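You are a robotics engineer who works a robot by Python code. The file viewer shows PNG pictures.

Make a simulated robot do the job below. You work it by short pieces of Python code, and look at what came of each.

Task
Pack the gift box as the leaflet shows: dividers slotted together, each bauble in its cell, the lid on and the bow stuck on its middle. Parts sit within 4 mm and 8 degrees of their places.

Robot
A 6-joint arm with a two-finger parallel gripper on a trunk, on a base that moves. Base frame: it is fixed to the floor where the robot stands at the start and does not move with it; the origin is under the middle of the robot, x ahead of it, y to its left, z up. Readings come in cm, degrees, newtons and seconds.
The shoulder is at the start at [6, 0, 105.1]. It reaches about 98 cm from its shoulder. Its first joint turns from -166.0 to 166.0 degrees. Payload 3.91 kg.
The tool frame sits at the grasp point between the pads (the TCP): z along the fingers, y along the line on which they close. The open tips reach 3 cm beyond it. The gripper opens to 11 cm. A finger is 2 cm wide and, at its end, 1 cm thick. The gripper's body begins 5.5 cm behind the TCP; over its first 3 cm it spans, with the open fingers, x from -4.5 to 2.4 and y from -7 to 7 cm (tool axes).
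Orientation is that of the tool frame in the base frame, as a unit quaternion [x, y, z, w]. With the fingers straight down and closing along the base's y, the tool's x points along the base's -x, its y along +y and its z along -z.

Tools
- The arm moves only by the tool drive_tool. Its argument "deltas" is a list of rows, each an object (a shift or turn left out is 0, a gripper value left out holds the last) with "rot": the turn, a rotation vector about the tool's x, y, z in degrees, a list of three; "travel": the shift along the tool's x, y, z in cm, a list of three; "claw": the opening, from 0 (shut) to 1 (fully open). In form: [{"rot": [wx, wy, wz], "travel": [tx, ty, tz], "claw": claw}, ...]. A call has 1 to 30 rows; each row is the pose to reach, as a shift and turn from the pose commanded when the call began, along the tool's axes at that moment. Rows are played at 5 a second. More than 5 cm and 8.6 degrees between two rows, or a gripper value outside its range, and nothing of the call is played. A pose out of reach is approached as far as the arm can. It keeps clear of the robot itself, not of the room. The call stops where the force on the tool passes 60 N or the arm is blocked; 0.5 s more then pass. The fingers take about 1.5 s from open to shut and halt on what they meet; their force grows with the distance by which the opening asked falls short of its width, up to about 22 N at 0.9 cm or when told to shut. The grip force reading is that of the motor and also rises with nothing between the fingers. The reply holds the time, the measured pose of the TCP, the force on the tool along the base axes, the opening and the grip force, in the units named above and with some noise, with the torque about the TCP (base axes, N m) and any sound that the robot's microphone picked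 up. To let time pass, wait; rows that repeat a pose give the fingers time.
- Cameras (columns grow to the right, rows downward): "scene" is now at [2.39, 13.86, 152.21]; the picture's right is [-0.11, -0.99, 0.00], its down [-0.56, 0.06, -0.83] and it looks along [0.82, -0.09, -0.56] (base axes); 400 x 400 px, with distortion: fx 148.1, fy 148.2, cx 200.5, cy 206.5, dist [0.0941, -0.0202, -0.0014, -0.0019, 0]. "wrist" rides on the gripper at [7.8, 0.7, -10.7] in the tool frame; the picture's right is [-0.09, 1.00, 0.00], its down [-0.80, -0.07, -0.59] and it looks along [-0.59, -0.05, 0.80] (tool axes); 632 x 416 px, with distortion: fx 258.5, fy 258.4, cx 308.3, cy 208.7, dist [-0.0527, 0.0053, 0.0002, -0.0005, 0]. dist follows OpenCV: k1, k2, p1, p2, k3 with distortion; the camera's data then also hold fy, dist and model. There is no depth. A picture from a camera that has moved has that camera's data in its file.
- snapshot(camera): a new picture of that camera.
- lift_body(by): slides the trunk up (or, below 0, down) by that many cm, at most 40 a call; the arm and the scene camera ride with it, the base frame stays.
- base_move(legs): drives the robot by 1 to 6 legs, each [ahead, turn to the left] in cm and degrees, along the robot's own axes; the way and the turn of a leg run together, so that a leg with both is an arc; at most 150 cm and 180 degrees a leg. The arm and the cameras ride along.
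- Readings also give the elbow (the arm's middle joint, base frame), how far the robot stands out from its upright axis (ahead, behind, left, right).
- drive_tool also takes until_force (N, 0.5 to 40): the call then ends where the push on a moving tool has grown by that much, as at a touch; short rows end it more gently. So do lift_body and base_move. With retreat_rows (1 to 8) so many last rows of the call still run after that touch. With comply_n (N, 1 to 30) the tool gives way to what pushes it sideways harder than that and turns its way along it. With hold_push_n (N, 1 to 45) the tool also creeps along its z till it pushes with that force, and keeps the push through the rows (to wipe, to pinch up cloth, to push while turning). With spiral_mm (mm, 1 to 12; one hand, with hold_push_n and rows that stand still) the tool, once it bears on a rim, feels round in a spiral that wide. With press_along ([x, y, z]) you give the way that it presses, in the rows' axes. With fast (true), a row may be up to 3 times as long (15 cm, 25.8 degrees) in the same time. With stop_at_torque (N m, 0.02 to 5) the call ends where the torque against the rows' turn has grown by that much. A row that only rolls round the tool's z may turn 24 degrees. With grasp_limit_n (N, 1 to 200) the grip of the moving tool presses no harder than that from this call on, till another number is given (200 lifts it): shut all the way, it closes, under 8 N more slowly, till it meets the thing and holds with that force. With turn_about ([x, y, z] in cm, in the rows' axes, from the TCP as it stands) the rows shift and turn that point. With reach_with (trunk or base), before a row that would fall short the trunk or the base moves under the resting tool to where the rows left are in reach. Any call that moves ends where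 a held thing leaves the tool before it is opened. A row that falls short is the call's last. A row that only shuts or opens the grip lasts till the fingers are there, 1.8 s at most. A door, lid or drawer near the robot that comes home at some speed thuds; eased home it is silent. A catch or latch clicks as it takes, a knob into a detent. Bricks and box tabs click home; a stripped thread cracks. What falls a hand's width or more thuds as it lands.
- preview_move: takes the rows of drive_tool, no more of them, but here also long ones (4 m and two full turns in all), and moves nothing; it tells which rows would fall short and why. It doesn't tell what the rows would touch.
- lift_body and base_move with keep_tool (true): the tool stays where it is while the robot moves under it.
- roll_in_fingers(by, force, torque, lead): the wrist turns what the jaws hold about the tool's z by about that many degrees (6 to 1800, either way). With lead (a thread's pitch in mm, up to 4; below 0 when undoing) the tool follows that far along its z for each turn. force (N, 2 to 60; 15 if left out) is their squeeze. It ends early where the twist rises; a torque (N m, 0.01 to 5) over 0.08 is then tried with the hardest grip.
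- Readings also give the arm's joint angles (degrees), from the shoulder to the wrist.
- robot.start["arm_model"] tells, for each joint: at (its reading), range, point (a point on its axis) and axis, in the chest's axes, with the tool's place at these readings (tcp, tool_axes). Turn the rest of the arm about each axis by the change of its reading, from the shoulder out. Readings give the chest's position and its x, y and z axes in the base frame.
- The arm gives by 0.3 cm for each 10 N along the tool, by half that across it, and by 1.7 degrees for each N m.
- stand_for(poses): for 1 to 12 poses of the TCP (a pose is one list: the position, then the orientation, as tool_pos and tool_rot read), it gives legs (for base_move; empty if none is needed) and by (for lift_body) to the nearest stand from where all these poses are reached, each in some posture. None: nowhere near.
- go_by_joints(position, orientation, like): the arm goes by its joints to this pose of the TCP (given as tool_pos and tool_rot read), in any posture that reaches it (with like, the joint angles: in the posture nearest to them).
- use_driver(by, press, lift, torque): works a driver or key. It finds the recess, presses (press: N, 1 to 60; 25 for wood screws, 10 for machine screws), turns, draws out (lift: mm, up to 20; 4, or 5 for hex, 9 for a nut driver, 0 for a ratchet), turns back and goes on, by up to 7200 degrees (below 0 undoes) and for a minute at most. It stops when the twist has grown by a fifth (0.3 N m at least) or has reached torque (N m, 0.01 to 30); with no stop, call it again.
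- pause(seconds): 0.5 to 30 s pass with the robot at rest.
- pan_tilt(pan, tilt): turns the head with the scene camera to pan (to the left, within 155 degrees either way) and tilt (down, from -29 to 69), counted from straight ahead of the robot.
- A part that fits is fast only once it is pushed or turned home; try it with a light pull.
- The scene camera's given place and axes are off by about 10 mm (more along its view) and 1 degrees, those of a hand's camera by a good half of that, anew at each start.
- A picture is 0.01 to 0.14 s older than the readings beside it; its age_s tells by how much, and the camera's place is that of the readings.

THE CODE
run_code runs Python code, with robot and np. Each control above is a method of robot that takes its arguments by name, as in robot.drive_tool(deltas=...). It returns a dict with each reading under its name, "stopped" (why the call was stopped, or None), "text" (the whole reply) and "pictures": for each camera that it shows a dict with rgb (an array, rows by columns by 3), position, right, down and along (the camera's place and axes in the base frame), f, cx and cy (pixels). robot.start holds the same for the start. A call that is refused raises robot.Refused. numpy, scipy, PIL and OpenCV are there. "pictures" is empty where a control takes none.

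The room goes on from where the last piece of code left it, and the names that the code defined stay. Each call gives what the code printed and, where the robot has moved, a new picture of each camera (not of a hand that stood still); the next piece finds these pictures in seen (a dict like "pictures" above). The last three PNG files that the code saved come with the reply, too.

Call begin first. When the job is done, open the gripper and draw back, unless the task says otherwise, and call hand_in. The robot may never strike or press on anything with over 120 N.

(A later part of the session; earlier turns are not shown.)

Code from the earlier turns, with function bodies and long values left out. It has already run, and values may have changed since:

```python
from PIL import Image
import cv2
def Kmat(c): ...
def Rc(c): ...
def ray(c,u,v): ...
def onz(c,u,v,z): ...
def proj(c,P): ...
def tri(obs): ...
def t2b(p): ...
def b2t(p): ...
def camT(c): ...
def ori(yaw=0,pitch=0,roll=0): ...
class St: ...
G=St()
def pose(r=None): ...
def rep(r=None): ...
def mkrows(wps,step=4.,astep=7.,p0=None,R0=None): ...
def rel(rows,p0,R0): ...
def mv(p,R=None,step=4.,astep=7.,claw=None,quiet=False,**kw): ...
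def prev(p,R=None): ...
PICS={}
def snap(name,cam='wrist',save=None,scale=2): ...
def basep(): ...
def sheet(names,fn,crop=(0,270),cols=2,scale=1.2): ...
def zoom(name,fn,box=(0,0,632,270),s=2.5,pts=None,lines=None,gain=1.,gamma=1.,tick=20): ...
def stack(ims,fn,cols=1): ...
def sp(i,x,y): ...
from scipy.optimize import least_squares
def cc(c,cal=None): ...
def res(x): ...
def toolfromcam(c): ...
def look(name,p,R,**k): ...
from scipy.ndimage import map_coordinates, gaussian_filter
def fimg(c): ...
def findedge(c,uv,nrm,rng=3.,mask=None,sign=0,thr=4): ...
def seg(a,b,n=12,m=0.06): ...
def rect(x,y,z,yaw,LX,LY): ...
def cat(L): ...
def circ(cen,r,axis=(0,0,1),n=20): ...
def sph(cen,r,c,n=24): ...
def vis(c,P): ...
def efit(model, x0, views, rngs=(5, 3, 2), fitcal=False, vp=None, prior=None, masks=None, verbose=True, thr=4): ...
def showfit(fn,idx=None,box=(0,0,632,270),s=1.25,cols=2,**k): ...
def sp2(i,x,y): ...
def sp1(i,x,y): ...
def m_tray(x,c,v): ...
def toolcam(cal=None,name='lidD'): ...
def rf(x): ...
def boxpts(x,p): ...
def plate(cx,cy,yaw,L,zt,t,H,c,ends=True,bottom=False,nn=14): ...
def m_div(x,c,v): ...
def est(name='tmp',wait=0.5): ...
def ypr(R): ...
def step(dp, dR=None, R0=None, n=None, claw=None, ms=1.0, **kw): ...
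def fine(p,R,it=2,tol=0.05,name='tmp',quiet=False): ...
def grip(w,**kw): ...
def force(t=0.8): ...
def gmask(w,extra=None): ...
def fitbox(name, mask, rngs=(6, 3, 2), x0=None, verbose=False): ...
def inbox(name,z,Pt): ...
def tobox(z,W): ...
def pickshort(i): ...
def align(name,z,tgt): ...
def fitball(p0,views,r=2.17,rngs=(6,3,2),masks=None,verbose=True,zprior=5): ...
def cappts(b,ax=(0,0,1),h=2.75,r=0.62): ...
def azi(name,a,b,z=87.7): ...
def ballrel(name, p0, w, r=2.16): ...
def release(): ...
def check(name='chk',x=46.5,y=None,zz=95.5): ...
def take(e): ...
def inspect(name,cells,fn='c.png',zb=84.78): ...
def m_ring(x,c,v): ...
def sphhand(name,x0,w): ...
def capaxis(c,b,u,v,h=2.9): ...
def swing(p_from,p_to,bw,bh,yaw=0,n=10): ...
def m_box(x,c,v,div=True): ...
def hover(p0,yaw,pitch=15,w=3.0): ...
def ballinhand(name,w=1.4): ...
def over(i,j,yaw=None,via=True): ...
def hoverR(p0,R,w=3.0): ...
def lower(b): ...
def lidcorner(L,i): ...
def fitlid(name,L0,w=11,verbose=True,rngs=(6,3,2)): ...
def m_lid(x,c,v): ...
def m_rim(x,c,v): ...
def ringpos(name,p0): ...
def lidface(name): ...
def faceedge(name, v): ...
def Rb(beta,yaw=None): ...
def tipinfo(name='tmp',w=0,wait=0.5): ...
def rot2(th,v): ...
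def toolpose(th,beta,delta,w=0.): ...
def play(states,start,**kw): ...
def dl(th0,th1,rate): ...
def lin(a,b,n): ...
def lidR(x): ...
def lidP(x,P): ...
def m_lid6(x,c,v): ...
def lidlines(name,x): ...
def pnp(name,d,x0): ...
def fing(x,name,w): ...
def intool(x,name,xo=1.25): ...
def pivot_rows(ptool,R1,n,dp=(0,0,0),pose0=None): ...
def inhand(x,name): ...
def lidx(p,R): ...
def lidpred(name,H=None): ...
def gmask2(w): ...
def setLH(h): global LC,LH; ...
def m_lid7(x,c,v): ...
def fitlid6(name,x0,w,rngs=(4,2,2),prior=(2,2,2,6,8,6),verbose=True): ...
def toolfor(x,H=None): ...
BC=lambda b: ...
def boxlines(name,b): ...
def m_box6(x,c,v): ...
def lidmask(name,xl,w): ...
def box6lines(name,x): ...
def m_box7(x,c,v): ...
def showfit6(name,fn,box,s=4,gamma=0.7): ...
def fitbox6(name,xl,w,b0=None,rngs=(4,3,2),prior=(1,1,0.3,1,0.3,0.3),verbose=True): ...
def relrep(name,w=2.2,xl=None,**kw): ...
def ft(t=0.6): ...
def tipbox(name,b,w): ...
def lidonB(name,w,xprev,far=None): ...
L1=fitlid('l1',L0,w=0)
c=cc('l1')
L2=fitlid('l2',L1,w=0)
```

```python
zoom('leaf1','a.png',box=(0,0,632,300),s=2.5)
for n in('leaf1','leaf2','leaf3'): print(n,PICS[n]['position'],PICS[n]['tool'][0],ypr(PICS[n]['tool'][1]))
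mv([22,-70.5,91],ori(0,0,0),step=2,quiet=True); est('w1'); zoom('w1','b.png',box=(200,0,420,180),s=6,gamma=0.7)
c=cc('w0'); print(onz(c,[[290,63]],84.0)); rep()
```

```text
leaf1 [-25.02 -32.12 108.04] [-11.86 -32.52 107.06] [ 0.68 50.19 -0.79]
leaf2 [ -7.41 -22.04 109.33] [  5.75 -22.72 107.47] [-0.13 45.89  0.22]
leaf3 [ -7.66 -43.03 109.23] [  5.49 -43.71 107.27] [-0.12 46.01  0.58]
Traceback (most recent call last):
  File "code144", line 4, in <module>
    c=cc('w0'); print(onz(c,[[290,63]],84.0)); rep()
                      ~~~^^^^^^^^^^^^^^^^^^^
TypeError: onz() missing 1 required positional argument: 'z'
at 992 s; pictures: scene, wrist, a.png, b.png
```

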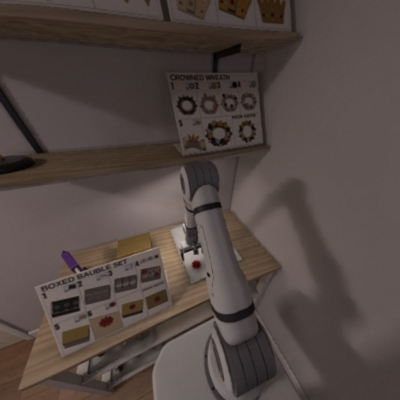

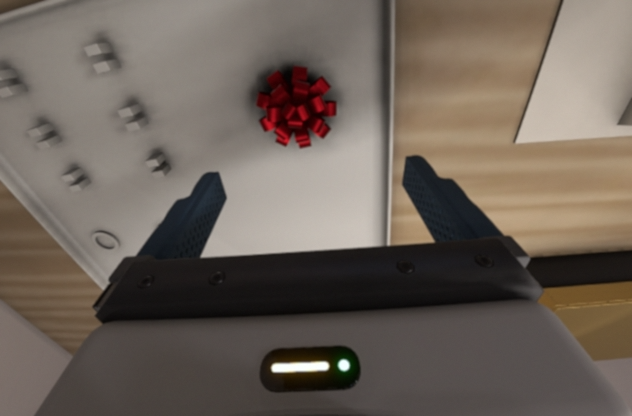

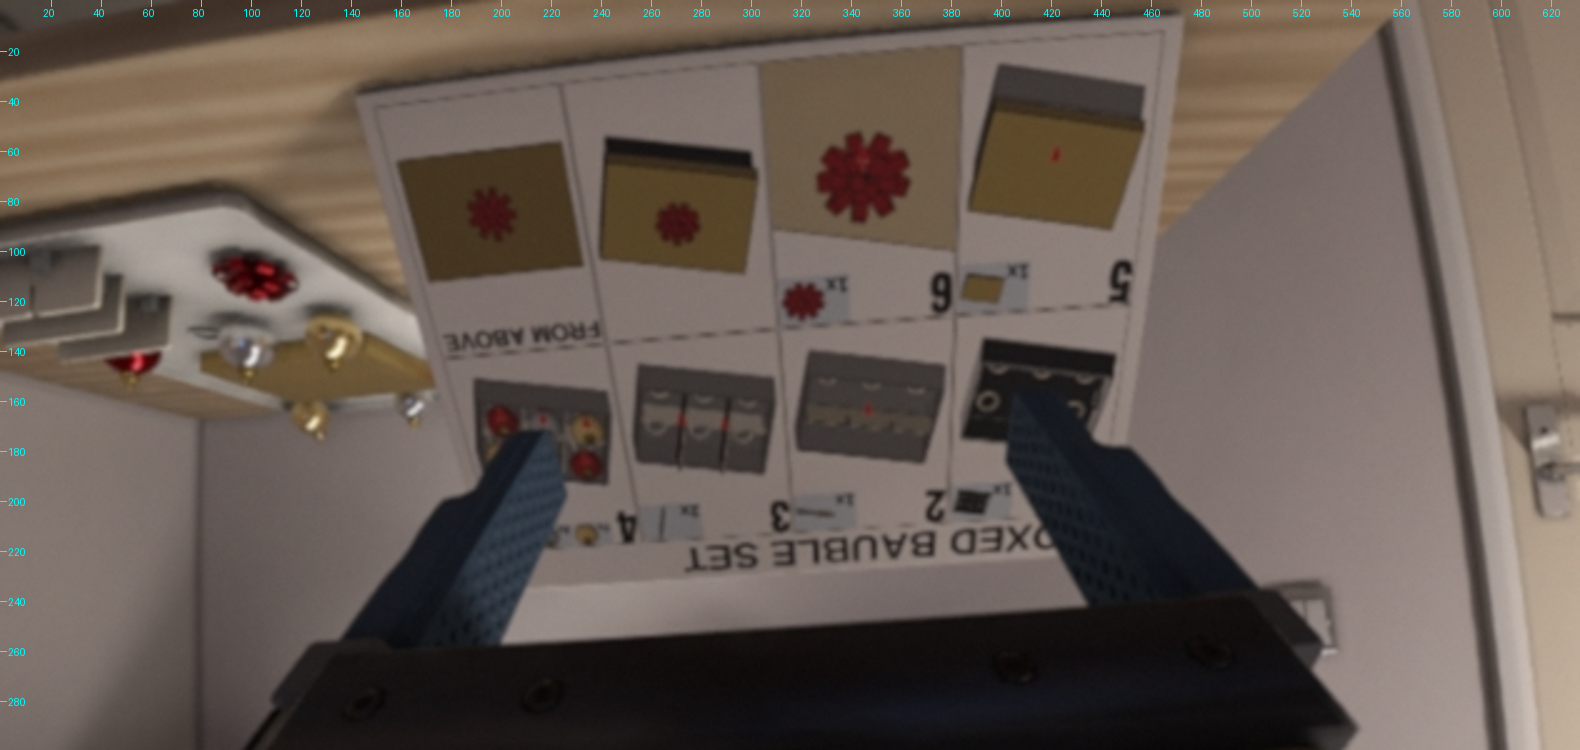

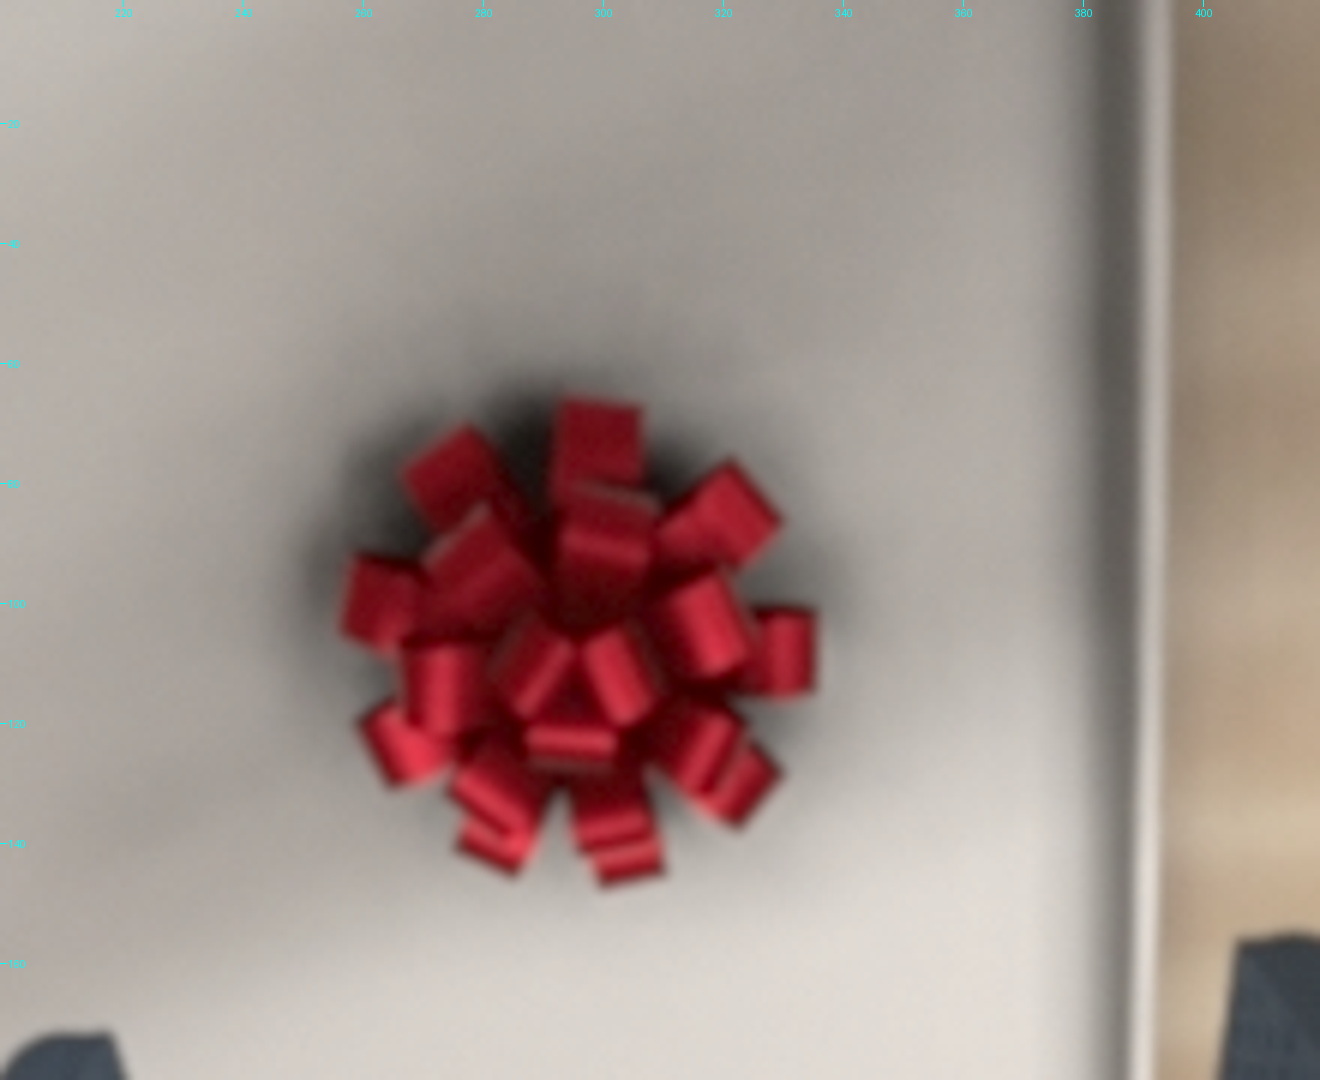

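```python
zoom('leaf1','a.png',box=(150,45,310,120),s=9,gamma=0.7,tick=10)
zoom('leaf1','b.png',box=(305,35,385,130),s=10,gamma=0.6,tick=10)
zoom('leaf3','c.png',box=(435,0,495,50),s=14,gamma=0.6,tick=10)
```

```text
at 992 s; pictures: a.png, b.png, c.png
```

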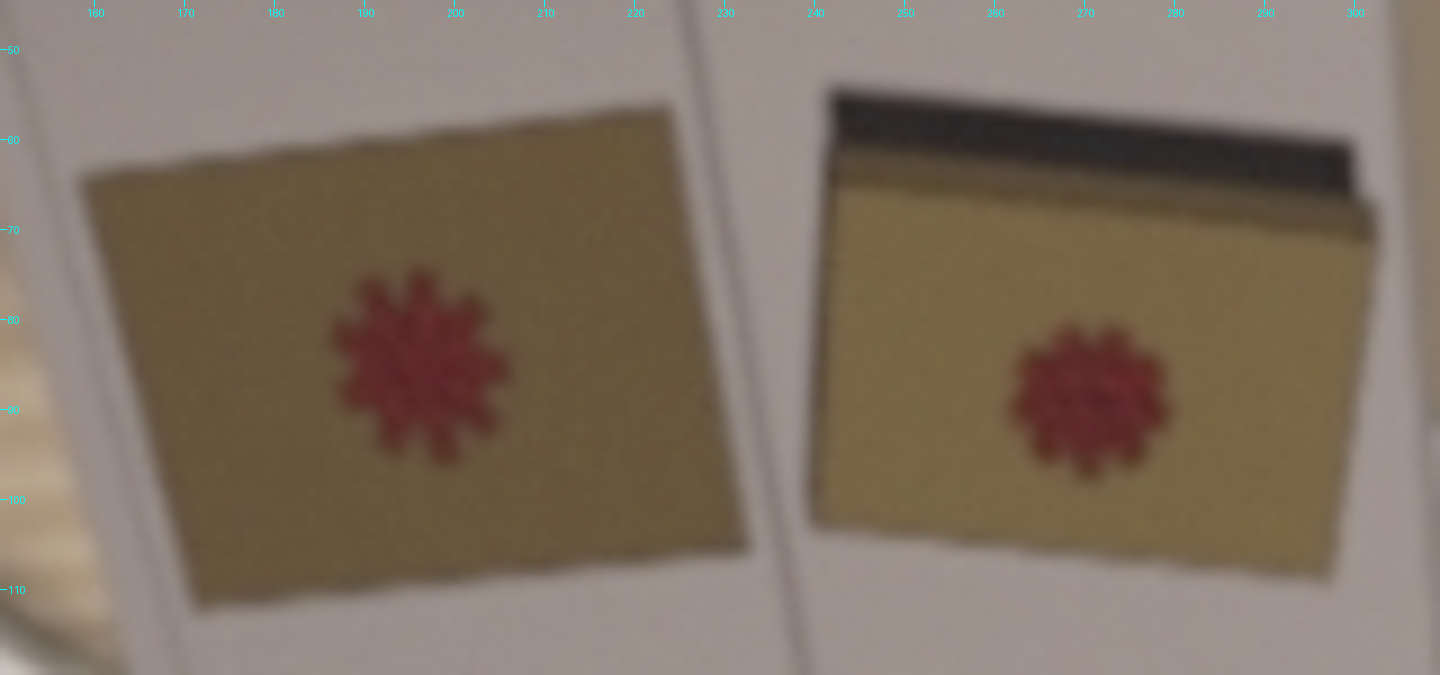

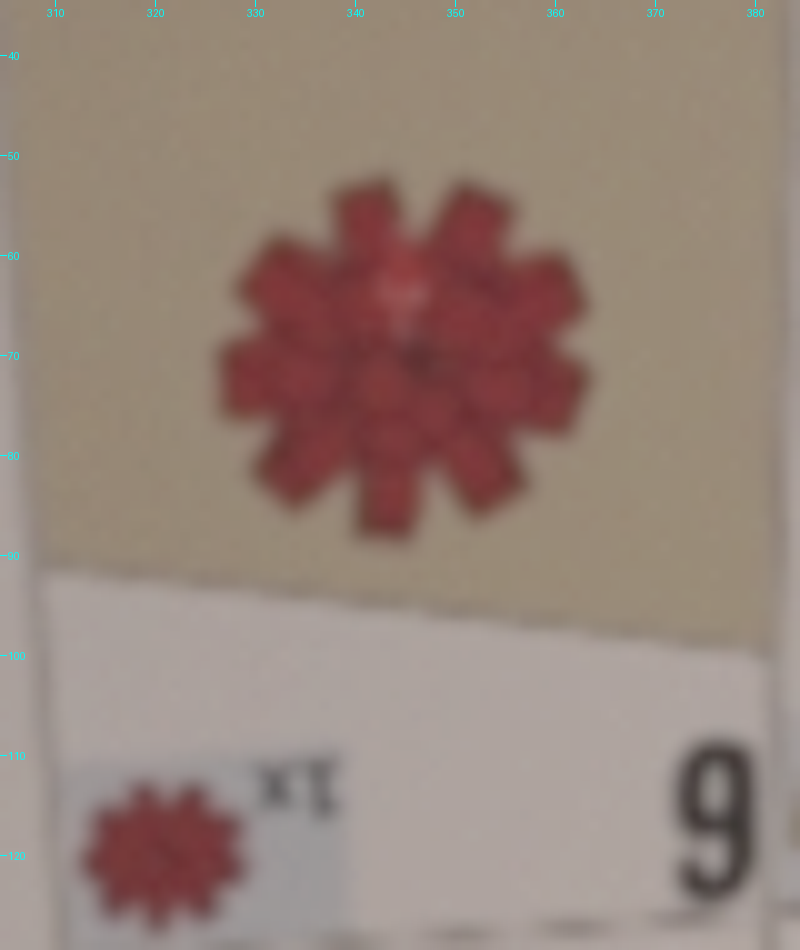

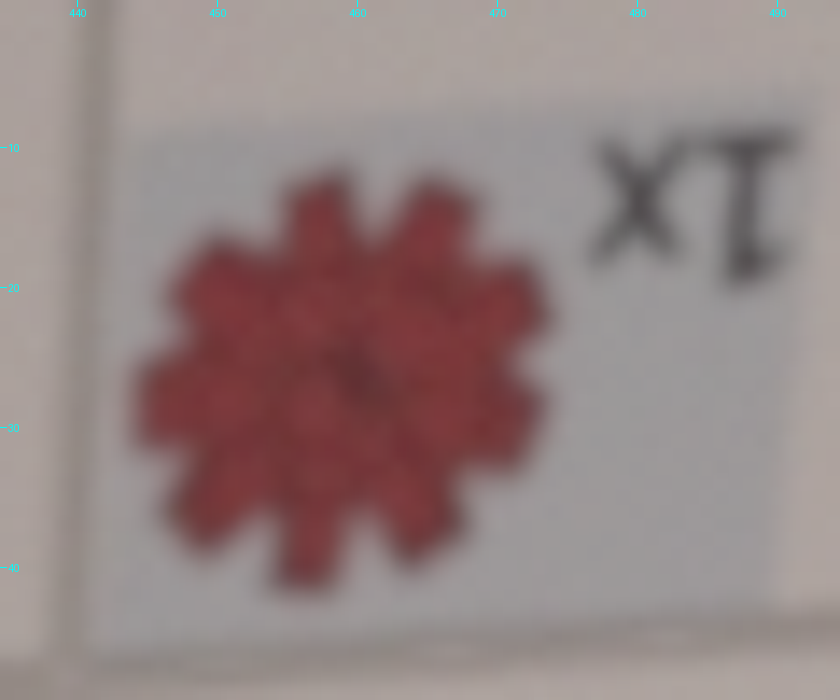

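```python
c=PICS['leaf1']
und=lambda c,uv: cv2.undistortPoints(np.array(uv,float).reshape(-1,1,2),Kmat(c),np.array(c['dist'],float)).reshape(-1,2)
def redist(c,xy): return cv2.projectPoints(np.c_[xy,np.ones(len(xy))],np.zeros(3),np.zeros(3),Kmat(c),np.array(c['dist'],float))[0][:,0]
src=und(c,[(158.2,64.1),(224,55.8),(232.8,105.7),(171,112.6)]); dst=np.array([(-6.41,-9.35),(-6.41,9.35),(6.41,9.35),(6.41,-9.35)])
Hm=cv2.findHomography(dst,src)[0]
g=np.arange(-4,4.01,0.05); GX,GY=np.meshgrid(g,g,indexing='ij'); PP=np.c_[GX.ravel(),GY.ravel()]
uv=redist(c,cv2.perspectiveTransform(PP.reshape(-1,1,2),Hm)[:,0])
im=c['rgb'].astype(float); A=np.stack([map_coordinates(im[...,j],[uv[:,1],uv[:,0]],order=3) for j in range(3)],-1).reshape(len(g),len(g),3)
red=A[...,0]-A[...,1]; lo=np.median(red[np.hypot(GX,GY)>3.5]); hi=np.median(red[np.hypot(GX,GY)<1.2]); m=(red-lo)/(hi-lo); m[np.hypot(GX,GY)>3.5]=0
cx,cy=(m*GX).sum()/m.sum(),(m*GY).sum()/m.sum(); print('centre',cx,cy,'area',m.sum()*.0025)
r=np.hypot(GX-cx,GY-cy); ph=np.arctan2(GY-cy,GX-cx)
for k in(2,3,5,7,9,11):
    for r0,r1 in((1.5,2.2),(2.2,3.1)):
        z=(m*np.exp(1j*k*ph))[(r>r0)&(r<r1)].mean(); print(k,(r0,r1),round(abs(z),3),round(np.degrees(np.angle(z))/k,1),end=' | ')
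    print()
Image.fromarray(np.clip(A*2,0,255).astype(np.uint8)).resize((800,800),Image.BICUBIC).save('a.png')
# real bow
t0={'o':[(293,24.5),(315.7,38.5),(324.7,63.5),(316.5,87),(298,100),(276.7,96),(261.5,79),(256.7,54),(270,32.5)]}
t1={'o':[(299.5,66),(325,80.5),(335.3,108),(326,132.5),(304.7,146),(280.5,143.5),(262,125),(257,98),(272,74)]}
c0,c1=cc('w0'),cc('w1')
T=np.array([tri([(c0,*a),(c1,*b)])[0] for a,b in zip(t0['o'],t1['o'])]); print(T,T.mean(0))
i0=[(284.5,63.5),(295.5,63.5),(289,74.5)]; i1=[(289.5,111),(302,111.5),(294.3,123.3)]
print([tri([(c0,*a),(c1,*b)])[0] for a,b in zip(i0,i1)])
```

```text
centre -0.0051668649531507686 -0.011524360080596598 area 16.886140070435967
2 (1.5, 2.2) 0.062 -82.0 | 2 (2.2, 3.1) 0.012 87.5 | 
3 (1.5, 2.2) 0.002 -20.4 | 3 (2.2, 3.1) 0.001 4.8 | 
5 (1.5, 2.2) 0.013 2.9 | 5 (2.2, 3.1) 0.006 1.2 | 
7 (1.5, 2.2) 0.017 9.2 | 7 (2.2, 3.1) 0.003 23.6 | 
9 (1.5, 2.2) 0.043 4.0 | 9 (2.2, 3.1) 0.064 3.8 | 
11 (1.5, 2.2) 0.002 -9.4 | 11 (2.2, 3.1) 0.005 -12.8 | 
[[ 16.22 -70.69  83.82]
 [ 17.27 -69.11  83.41]
 [ 19.01 -68.54  83.77]
 [ 20.68 -69.28  83.77]
 [ 21.55 -70.9   83.82]
 [ 20.92 -72.55  84.54]
 [ 19.57 -73.6   84.34]
 [ 17.83 -73.67  84.09]
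 [ 16.55 -72.49  83.67]] [ 18.84 -71.2   83.91]
[array([ 18.6 , -71.56,  85.1 ]), array([ 18.66, -70.75,  85.25]), array([ 19.34, -71.32,  85.34])]
at 992 s; pictures: a.png
```

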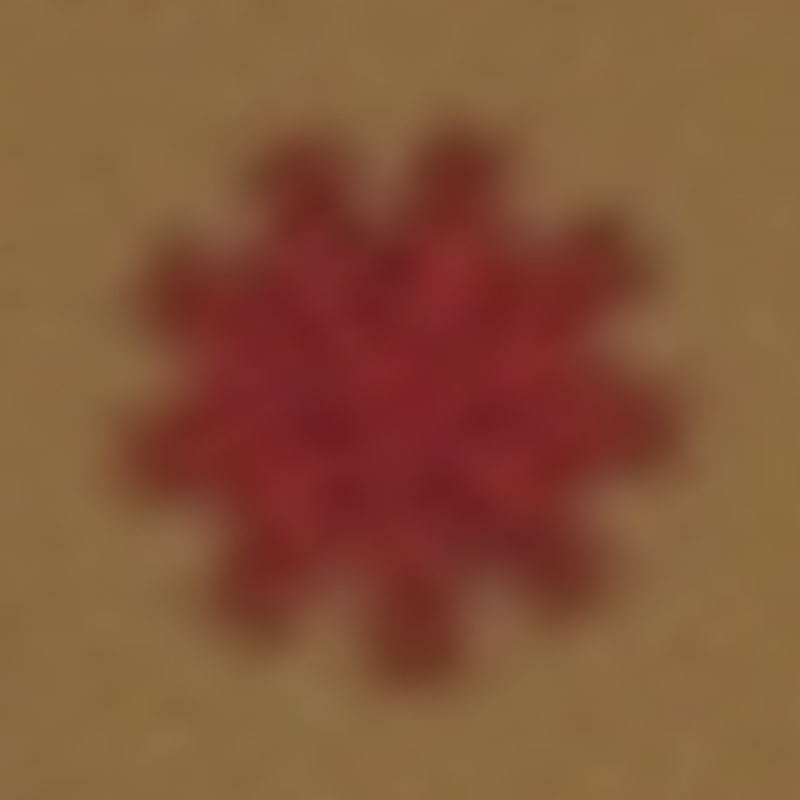

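```python
RB=ori(-2.5,0,0)
mv([24.5,-71.4,91],RB,step=2,quiet=True); est('w2')
mv([18.87,-71.2,91],RB,step=2,quiet=True,claw=7.8/11); fine([18.87,-71.2,90],RB,it=1,name='w3')
zoom('w2','a.png',box=(230,0,370,140),s=7,gamma=0.7,tick=10); zoom('w3','b.png',box=(240,80,380,220),s=7,gamma=0.7,tick=10); rep()
```

```text
fine err [0.05 0.07 0.06] [ 0.05  0.23 -0.01]
T [ 18.92 -71.2   89.92] ypr [-2.5   0.25  0.05] F [ 0.14  0.39 -0.4 ] tq [-0.   -0.02  0.03] w 7.82 g 0.0 J [5.0, 41.8, 0.0, 123.9, -0.4, 14.1, -2.0] elb [  6.25 -70.02 145.56] stop None t 996.2
   > mean force: [-0.03, 0.4, 0.12]
at 996 s; pictures: scene, wrist, a.png, b.png
```

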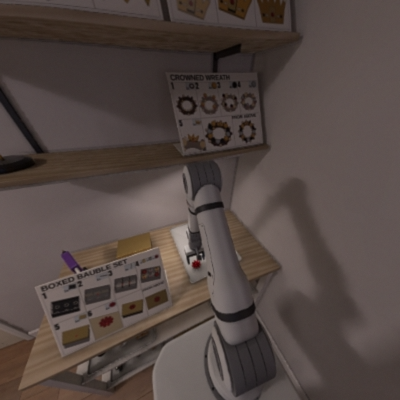

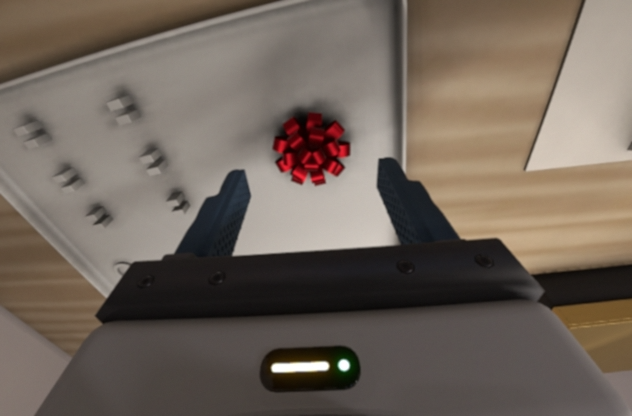

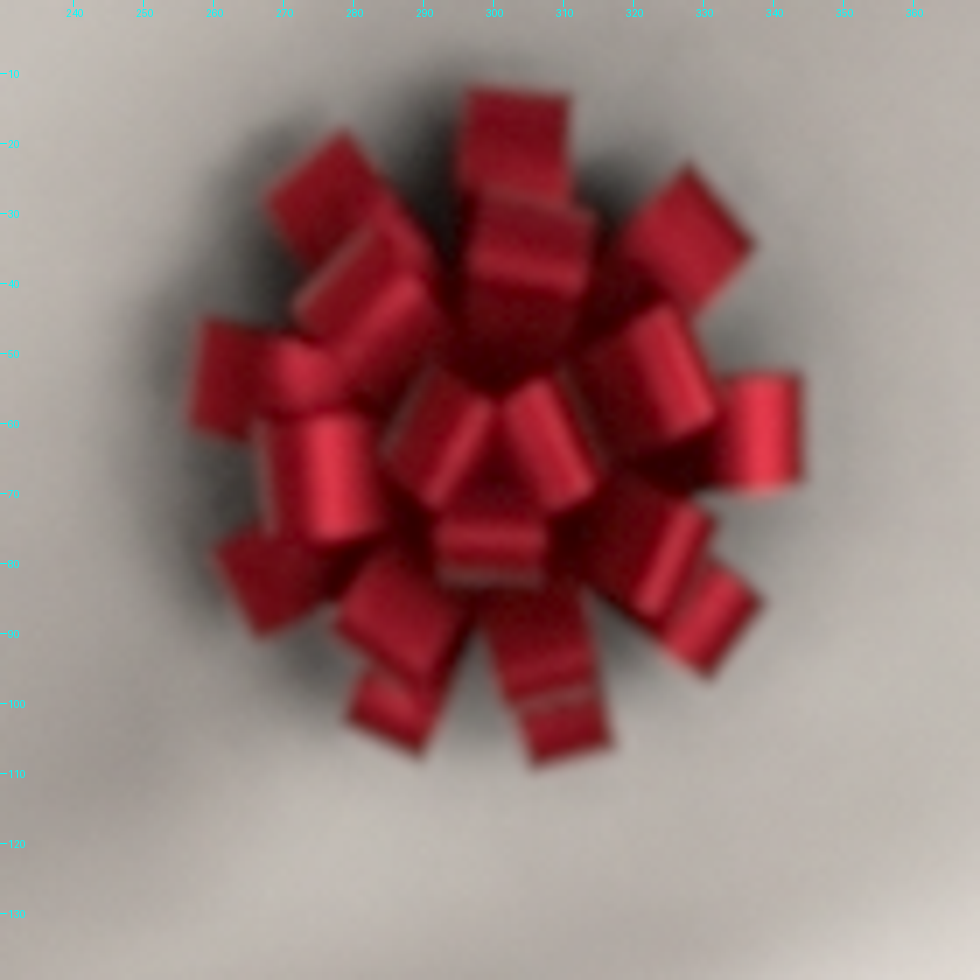

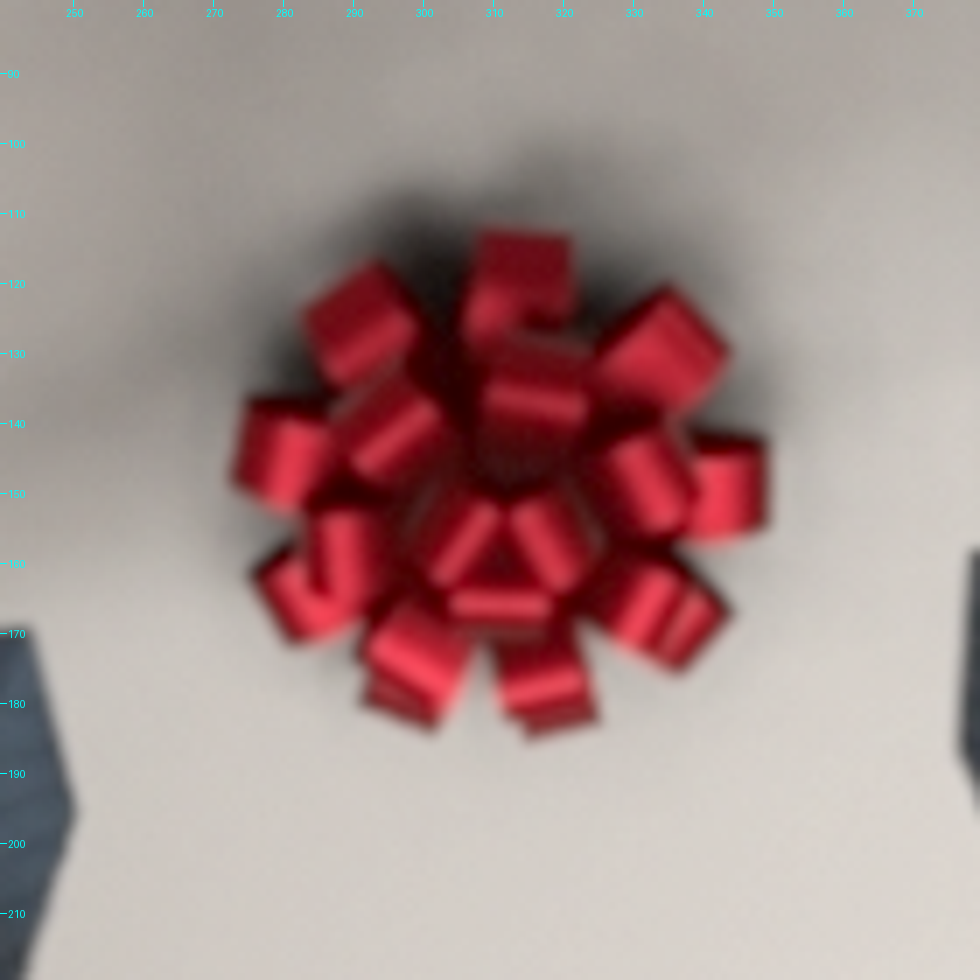

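```python
def bowpts(x,c,ts=(-.25,0,.25)):
    X,Y,zb,ph,Rc_,zc,rho=x[:7]; P=[];N=[]
    for k in range(9):
        a=np.radians(ph+40*k); er=np.array([np.cos(a),np.sin(a),0]); et=np.array([-np.sin(a),np.cos(a),0]); C=np.array([X,Y,zb+zc])+Rc_*er
        d=C-c['position']; n=np.cross(d,et); n/=np.linalg.norm(n); n*=np.sign(n@er)
        for t in ts: P.append(C+rho*n+t*et); N.append(et)
    return np.array(P),np.array(N)
def redimg(name):
    a=PICS[name]['rgb'].astype(float); return a[...,1]
def bowedges(name,x,rng,mask=None):
    c=cc(name); P,T=bowpts(x,c); uv=proj(c,P); t=proj(c,P+0.01*T)-uv; t/=np.linalg.norm(t,axis=1)[:,None]; n=np.stack([-t[:,1],t[:,0]],1)
    ctr=proj(c,[[x[0],x[1],x[2]+x[5]]])[0]; n*=np.sign(((uv-ctr)*n).sum(1))[:,None]
    a=PICS[name]['rgb'].astype(float); g=a[...,1]; ts=np.arange(-rng-2,rng+2.01,0.25); e=np.full(len(uv),np.nan)
    for i in range(len(uv)):
        u,v=np.round(uv[i]).astype(int)
        if mask is not None and not mask[v,u]: continue
        Q=uv[i]+ts[:,None]*n[i]; pr=map_coordinates(g,[Q[:,1],Q[:,0]],order=1); d=pr[4:]-pr[:-4]; tt=ts[2:-2]; j=np.argmax(d)
        if 0<j<len(d)-1 and d[j]>6:
            w=np.maximum(d-0.7*d[j],0); w[np.abs(tt-tt[j])>1.5]=0; e[i]=(w*tt).sum()/w.sum()
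    ok=~np.isnan(e); return ok,(uv+n*e[:,None])[ok],n[ok]
def fitbow(views,x0,prior,rngs=(4,2),masks={},vp=0):
    x0=np.array(x0,float); z=np.r_[x0,np.zeros(3*len(views) if vp else 0)]; prior=np.array(prior,float)
    xv=lambda z,i: z[:7]+(np.r_[z[7+3*i:10+3*i],0,0,0,0] if vp else 0)
    for rng in rngs:
        D=[bowedges(v,xv(z,i),rng,masks.get(v)) for i,v in enumerate(views)]
        def res(z):
            r=np.concatenate([((proj(cc(v),bowpts(xv(z,i),cc(v))[0][ok])-tg)*n).sum(1) for i,(v,(ok,tg,n)) in enumerate(zip(views,D))]); res.r=r
            return np.r_[np.sign(r)*np.sqrt(np.log1p((r/0.6)**2)),(z[:7]-x0)/prior,z[7:]/vp if vp else []]
        s=least_squares(res,z); z=s.x
    res(z); print('bow',z,'n',len(res.r),'med',np.median(np.abs(res.r)).round(2),'sd',np.sqrt(np.diag(np.linalg.pinv(s.jac.T@s.jac)))[:7]); G.D=D; return z[:7]
BW=fitbow(['w0','w1','w2','w3'],[18.86,-71.2,82.3,7.5,2.3,1.5,0.4],[1,1,0.001,10,1,1,0.3],vp=0.08)
for v in ['w0','w1','w2','w3']: fitbow([v],BW,[1,1,0.001,10,.001,.001,.001])
zoom('w3','b.png',box=(240,80,380,220),s=7,gamma=0.7,tick=10,pts=proj(cc('w3'),bowpts(BW,cc('w3'))[0]))
```

```text
bow [ 19.   -71.25  82.3    7.5    2.48   0.57   0.34   0.01   0.08  -0.06   0.11  -0.11   0.12  -0.     0.09  -0.    -0.11  -0.06  -0.06] n 108 med 0.09 sd [0.07 0.04 0.   1.16 0.18 0.26 0.18]
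bow [ 19.   -71.16  82.3    5.95   2.48   0.57   0.34] n 27 med 0.11 sd [0.01 0.01 0.   2.07 0.   0.   0.  ]
bow [ 19.13 -71.36  82.3    7.5    2.48   0.57   0.34] n 27 med 0.29 sd [0.01 0.01 0.   2.63 0.   0.   0.  ]
bow [ 18.99 -71.16  82.3    7.45   2.48   0.57   0.34] n 27 med 0.09 sd [0.01 0.01 0.   2.   0.   0.   0.  ]
bow [ 18.86 -71.3   82.3    8.58   2.48   0.57   0.34] n 27 med 0.11 sd [0.01 0.01 0.   2.14 0.   0.   0.  ]
at 996 s; pictures: b.png
```

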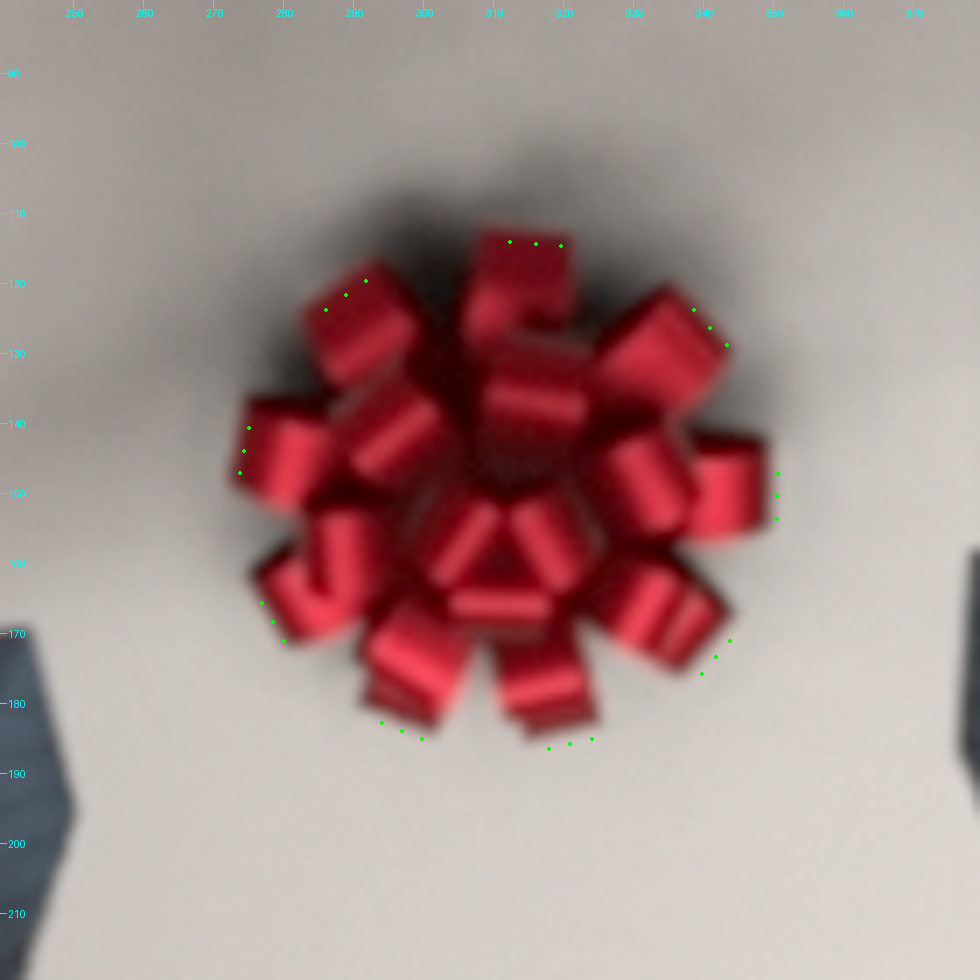

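```python
mv([22,-65,91],RB,step=2,quiet=True); est('w4')
mv([22,-84,91],RB,step=3,quiet=True); est('w5')
mv([22,-88,89],RB,step=3,quiet=True); est('w6'); rep()
for v in ['w4','w5','w6']:
    u=proj(cc(v),[[19,-71.2,83.3]])[0].astype(int); print(u)
ims=[]
for v in ['w4','w5','w6']:
    u=proj(cc(v),[[19,-71.2,83.3]])[0].astype(int); u[0]=min(u[0],632-61); ims.append(zoom(v,None,box=(u[0]-60,max(u[1]-55,0),u[0]+60,max(u[1]-55,0)+115),s=4.5,gamma=0.7,tick=10,pts=proj(cc(v),bowpts(BW,cc(v))[0])))
W,Hh=ims[0].size; im=Image.new('RGB',(3*W,Hh))
for i,a in enumerate(ims): im.paste(a,(i*W,0))
im.save('a.png')
```

```text
T [ 21.92 -87.95  89.09] ypr [-2.39  0.14  0.08] F [ 0.28  0.06 -0.7 ] tq [ 0.04  0.04 -0.02] w 7.82 g 0.0 J [24.5, 47.4, 0.0, 110.3, 0.2, 22.2, -22.1] elb [  5.91 -80.55 142.5 ] stop None t 1001.6
   > mean force: [-0.11, 0.0, -0.38]
[224 117]
[494  83]
[575  84]
at 1002 s; pictures: scene, wrist, a.png
```

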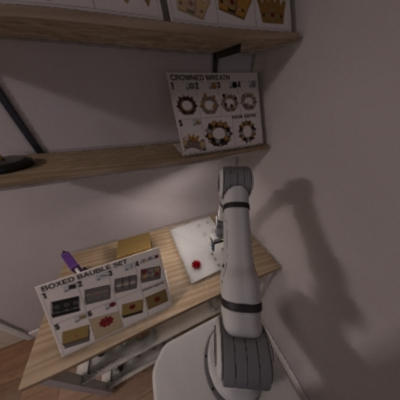

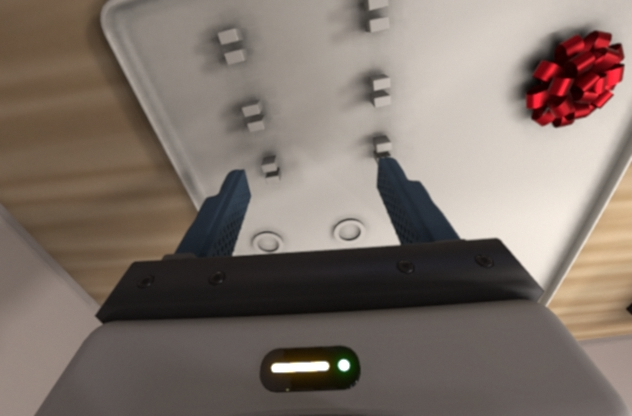

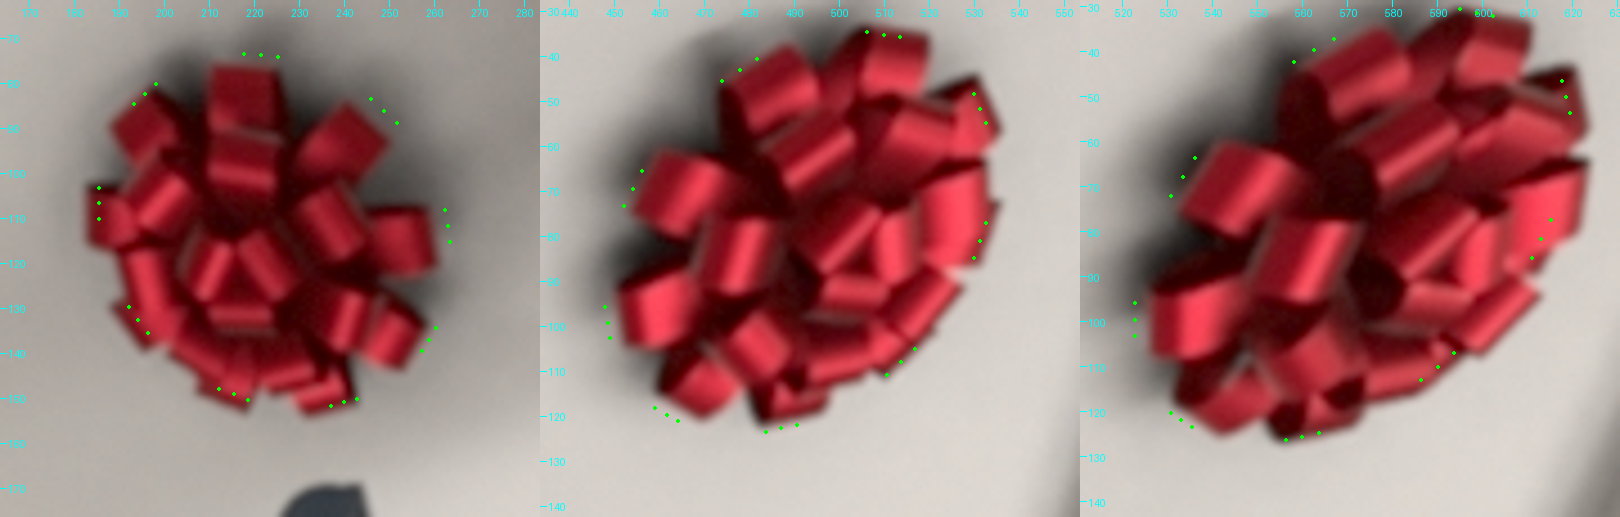

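```python
_be=bowedges
def bowedges2(name,x,rng,mask=None):
    ok,tg,n=_be(name,x,rng,mask); c=cc(name); keep=[]
    for k in range(9):
        a=np.radians(x[3]+40*k); er=np.array([np.cos(a),np.sin(a),0]); d=np.array([x[0],x[1],x[2]+x[5]])+x[4]*er-c['position']; keep+=[(d@er)/abs(d[2])<0.5]*3
    keep=np.array(keep); return ok&keep,tg[keep[ok]],n[keep[ok]]
bowedges=bowedges2
V=['w0','w1','w2','w3','w4','w5','w6']
BW=fitbow(V,[18.95,-71.2,82.3,7.5,2.42,0.95,0.34],[1,1,0.001,10,1,1,0.3],vp=0.08,rngs=(4,3,2))
for v in V: fitbow([v],BW,[1,1,0.001,10,.001,.001,.001])
mv([20,-75,91],RB,step=3,quiet=True); fine([BW[0],BW[1],89.5],RB,it=1); mv([BW[0],BW[1],86.1],RB,step=0.7,until_force=4); fine([BW[0],BW[1],86.05],RB,it=2,name='w7')
bb=fitbow(['w7'],BW,[1,1,0.001,10,.001,.001,.001],masks={'w7':gmask2(7.8)}); q,S=toolfromcam(PICS['w7']); print('bow in tool',S.inv().apply(bb[:3]-q))
zoom('w7','b.png',box=(220,100,410,250),s=6,gamma=0.7,tick=10,pts=proj(cc('w7'),bowpts(bb,cc('w7'))[0]))
```

```text
bow [ 18.94 -71.26  82.3    7.35   2.5    0.87   0.28   0.03   0.11  -0.03   0.09  -0.08   0.1    0.02   0.11  -0.03  -0.17  -0.03  -0.08   0.09  -0.11
   0.08  -0.07   0.02  -0.05   0.01  -0.02   0.01] n 156 med 0.09 sd [0.03 0.03 0.   0.94 0.13 0.08 0.13]
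bow [ 18.97 -71.14  82.3    6.95   2.5    0.87   0.28] n 27 med 0.09 sd [0.01 0.01 0.   2.3  0.   0.   0.  ]
bow [ 19.06 -71.34  82.3    7.34   2.5    0.87   0.28] n 27 med 0.27 sd [0.01 0.01 0.   2.52 0.   0.   0.  ]
bow [ 18.97 -71.15  82.3    7.43   2.5    0.87   0.28] n 27 med 0.12 sd [0.01 0.01 0.   1.99 0.   0.   0.  ]
bow [ 18.74 -71.29  82.3    5.95   2.5    0.87   0.28] n 21 med 0.11 sd [0.02 0.01 0.   2.45 0.   0.   0.  ]
bow [ 19.05 -71.39  82.3    6.92   2.5    0.87   0.28] n 21 med 0.22 sd [0.01 0.01 0.   2.67 0.   0.   0.  ]
bow [ 18.86 -71.28  82.3    6.71   2.5    0.87   0.28] n 20 med 0.21 sd [0.01 0.01 0.   2.3  0.   0.   0.  ]
bow [ 18.96 -71.27  82.3    7.15   2.5    0.87   0.28] n 15 med 0.16 sd [0.01 0.02 0.   2.67 0.   0.   0.  ]
fine err [-0.06 -0.11  0.04] [0.05 0.2  0.35]
T [ 18.84 -71.24  86.22] ypr [-2.28 -0.    0.  ] F [-0.47  0.19 -0.3 ] tq [0.   0.02 0.  ] w 7.82 g 0.1 J [5.0, 47.3, 0.0, 122.5, -0.1, 10.1, -2.4] elb [  8.59 -70.35 142.31] stop None t 1007.0
   > joints allow a turn about the tool's z of: [170.0, -170.0]
fine err [ 0.12  0.1  -0.04] [ 0.02  0.07 -0.15]
bow [ 18.88 -71.34  82.3    8.05   2.5    0.87   0.28] n 18 med 0.17 sd [0.01 0.01 0.   2.44 0.   0.   0.  ]
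bow in tool [-0.05  0.04  3.85]
at 1010 s; pictures: scene, wrist, b.png
```

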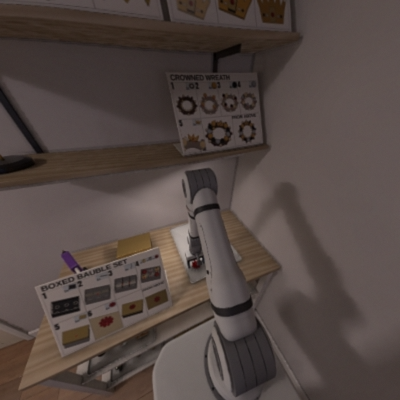

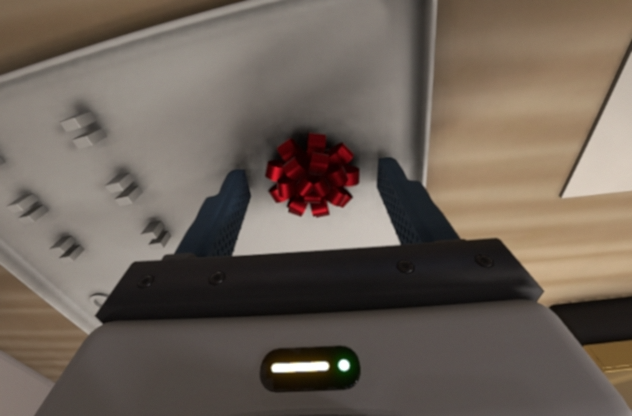

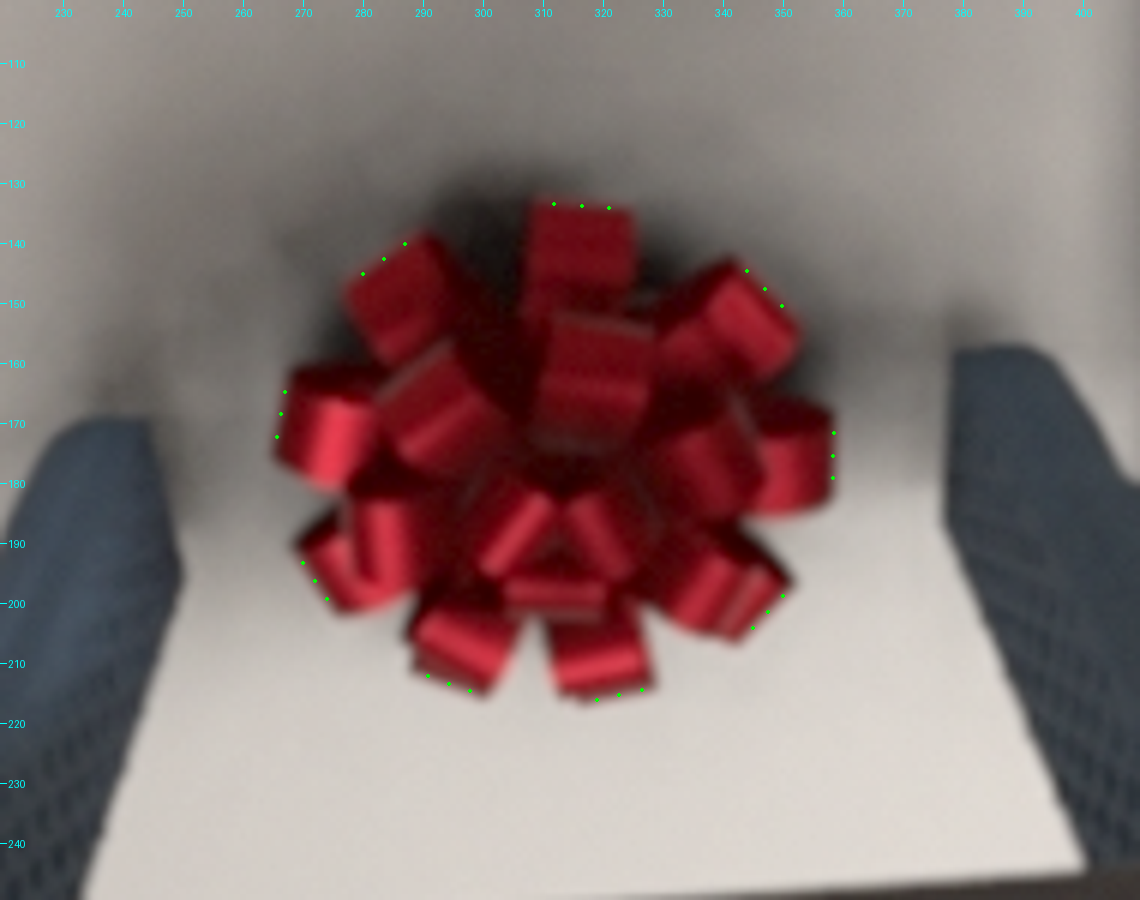

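```python
step([0,0,-0.3],ms=0.1,until_force=3); rep()
G.last=robot.drive_tool(deltas=[dict(claw=0.)]*2,grasp_limit_n=6); rep(); print(force(0.8)); est('w8',0); rep()
w=G.last['width']
bb=fitbow(['w8'],bb,[1,1,0.001,10,.001,.001,.001],masks={'w8':gmask2(w)}); q,S=toolfromcam(PICS['w8']); print('bow in tool',S.inv().apply(bb[:3]-q))
zoom('w8','b.png',box=(220,100,410,250),s=6,gamma=0.7,tick=10,pts=proj(cc('w8'),bowpts(bb,cc('w8'))[0]))
```

```text
T [ 18.99 -71.12  85.78] ypr [-2.39 -0.    0.  ] F [-0.39 -0.22 -1.3 ] tq [ 0.    0.   -0.01] w 7.82 g 0.0 J [5.1, 48.0, 0.0, 122.2, -0.1, 9.7, -2.4] elb [  8.99 -70.32 142.05] stop None t 1010.4
   > joints allow a turn about the tool's z of: [170.0, -170.0]
T [ 19.01 -71.34  85.63] ypr [-2.39 -0.11  0.03] F [ 1.03 -0.08 -0.1 ] tq [-0.01  0.01 -0.03] w 5.51 g 5.7 J [5.2, 48.1, 0.0, 122.0, -0.1, 9.9, -2.6] elb [  8.98 -70.32 142.18] stop None t 1012.8
   > mean force: [0.08, 0.18, 0.36]
   > joints allow a turn about the tool's z of: [170.0, -170.0]
[ 0.15 -0.3   0.5 ]
T [ 19.   -71.33  85.64] ypr [-2.39 -0.11  0.03] F [ 0.47 -0.19 -0.3 ] tq [-0.03 -0.01  0.02] w 5.51 g 5.7 J [5.2, 48.1, 0.0, 122.0, -0.2, 9.9, -2.5] elb [  8.98 -70.32 142.18] stop None t 1013.6
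   > mean force: [0.29, -0.17, 0.5]
bow [ 18.92 -71.35  82.3    8.21   2.5    0.87   0.28] n 10 med 0.19 sd [0.02 0.02 0.   3.03 0.   0.   0.  ]
bow in tool [0.04 0.03 3.47]
at 1014 s; pictures: scene, wrist, b.png
```

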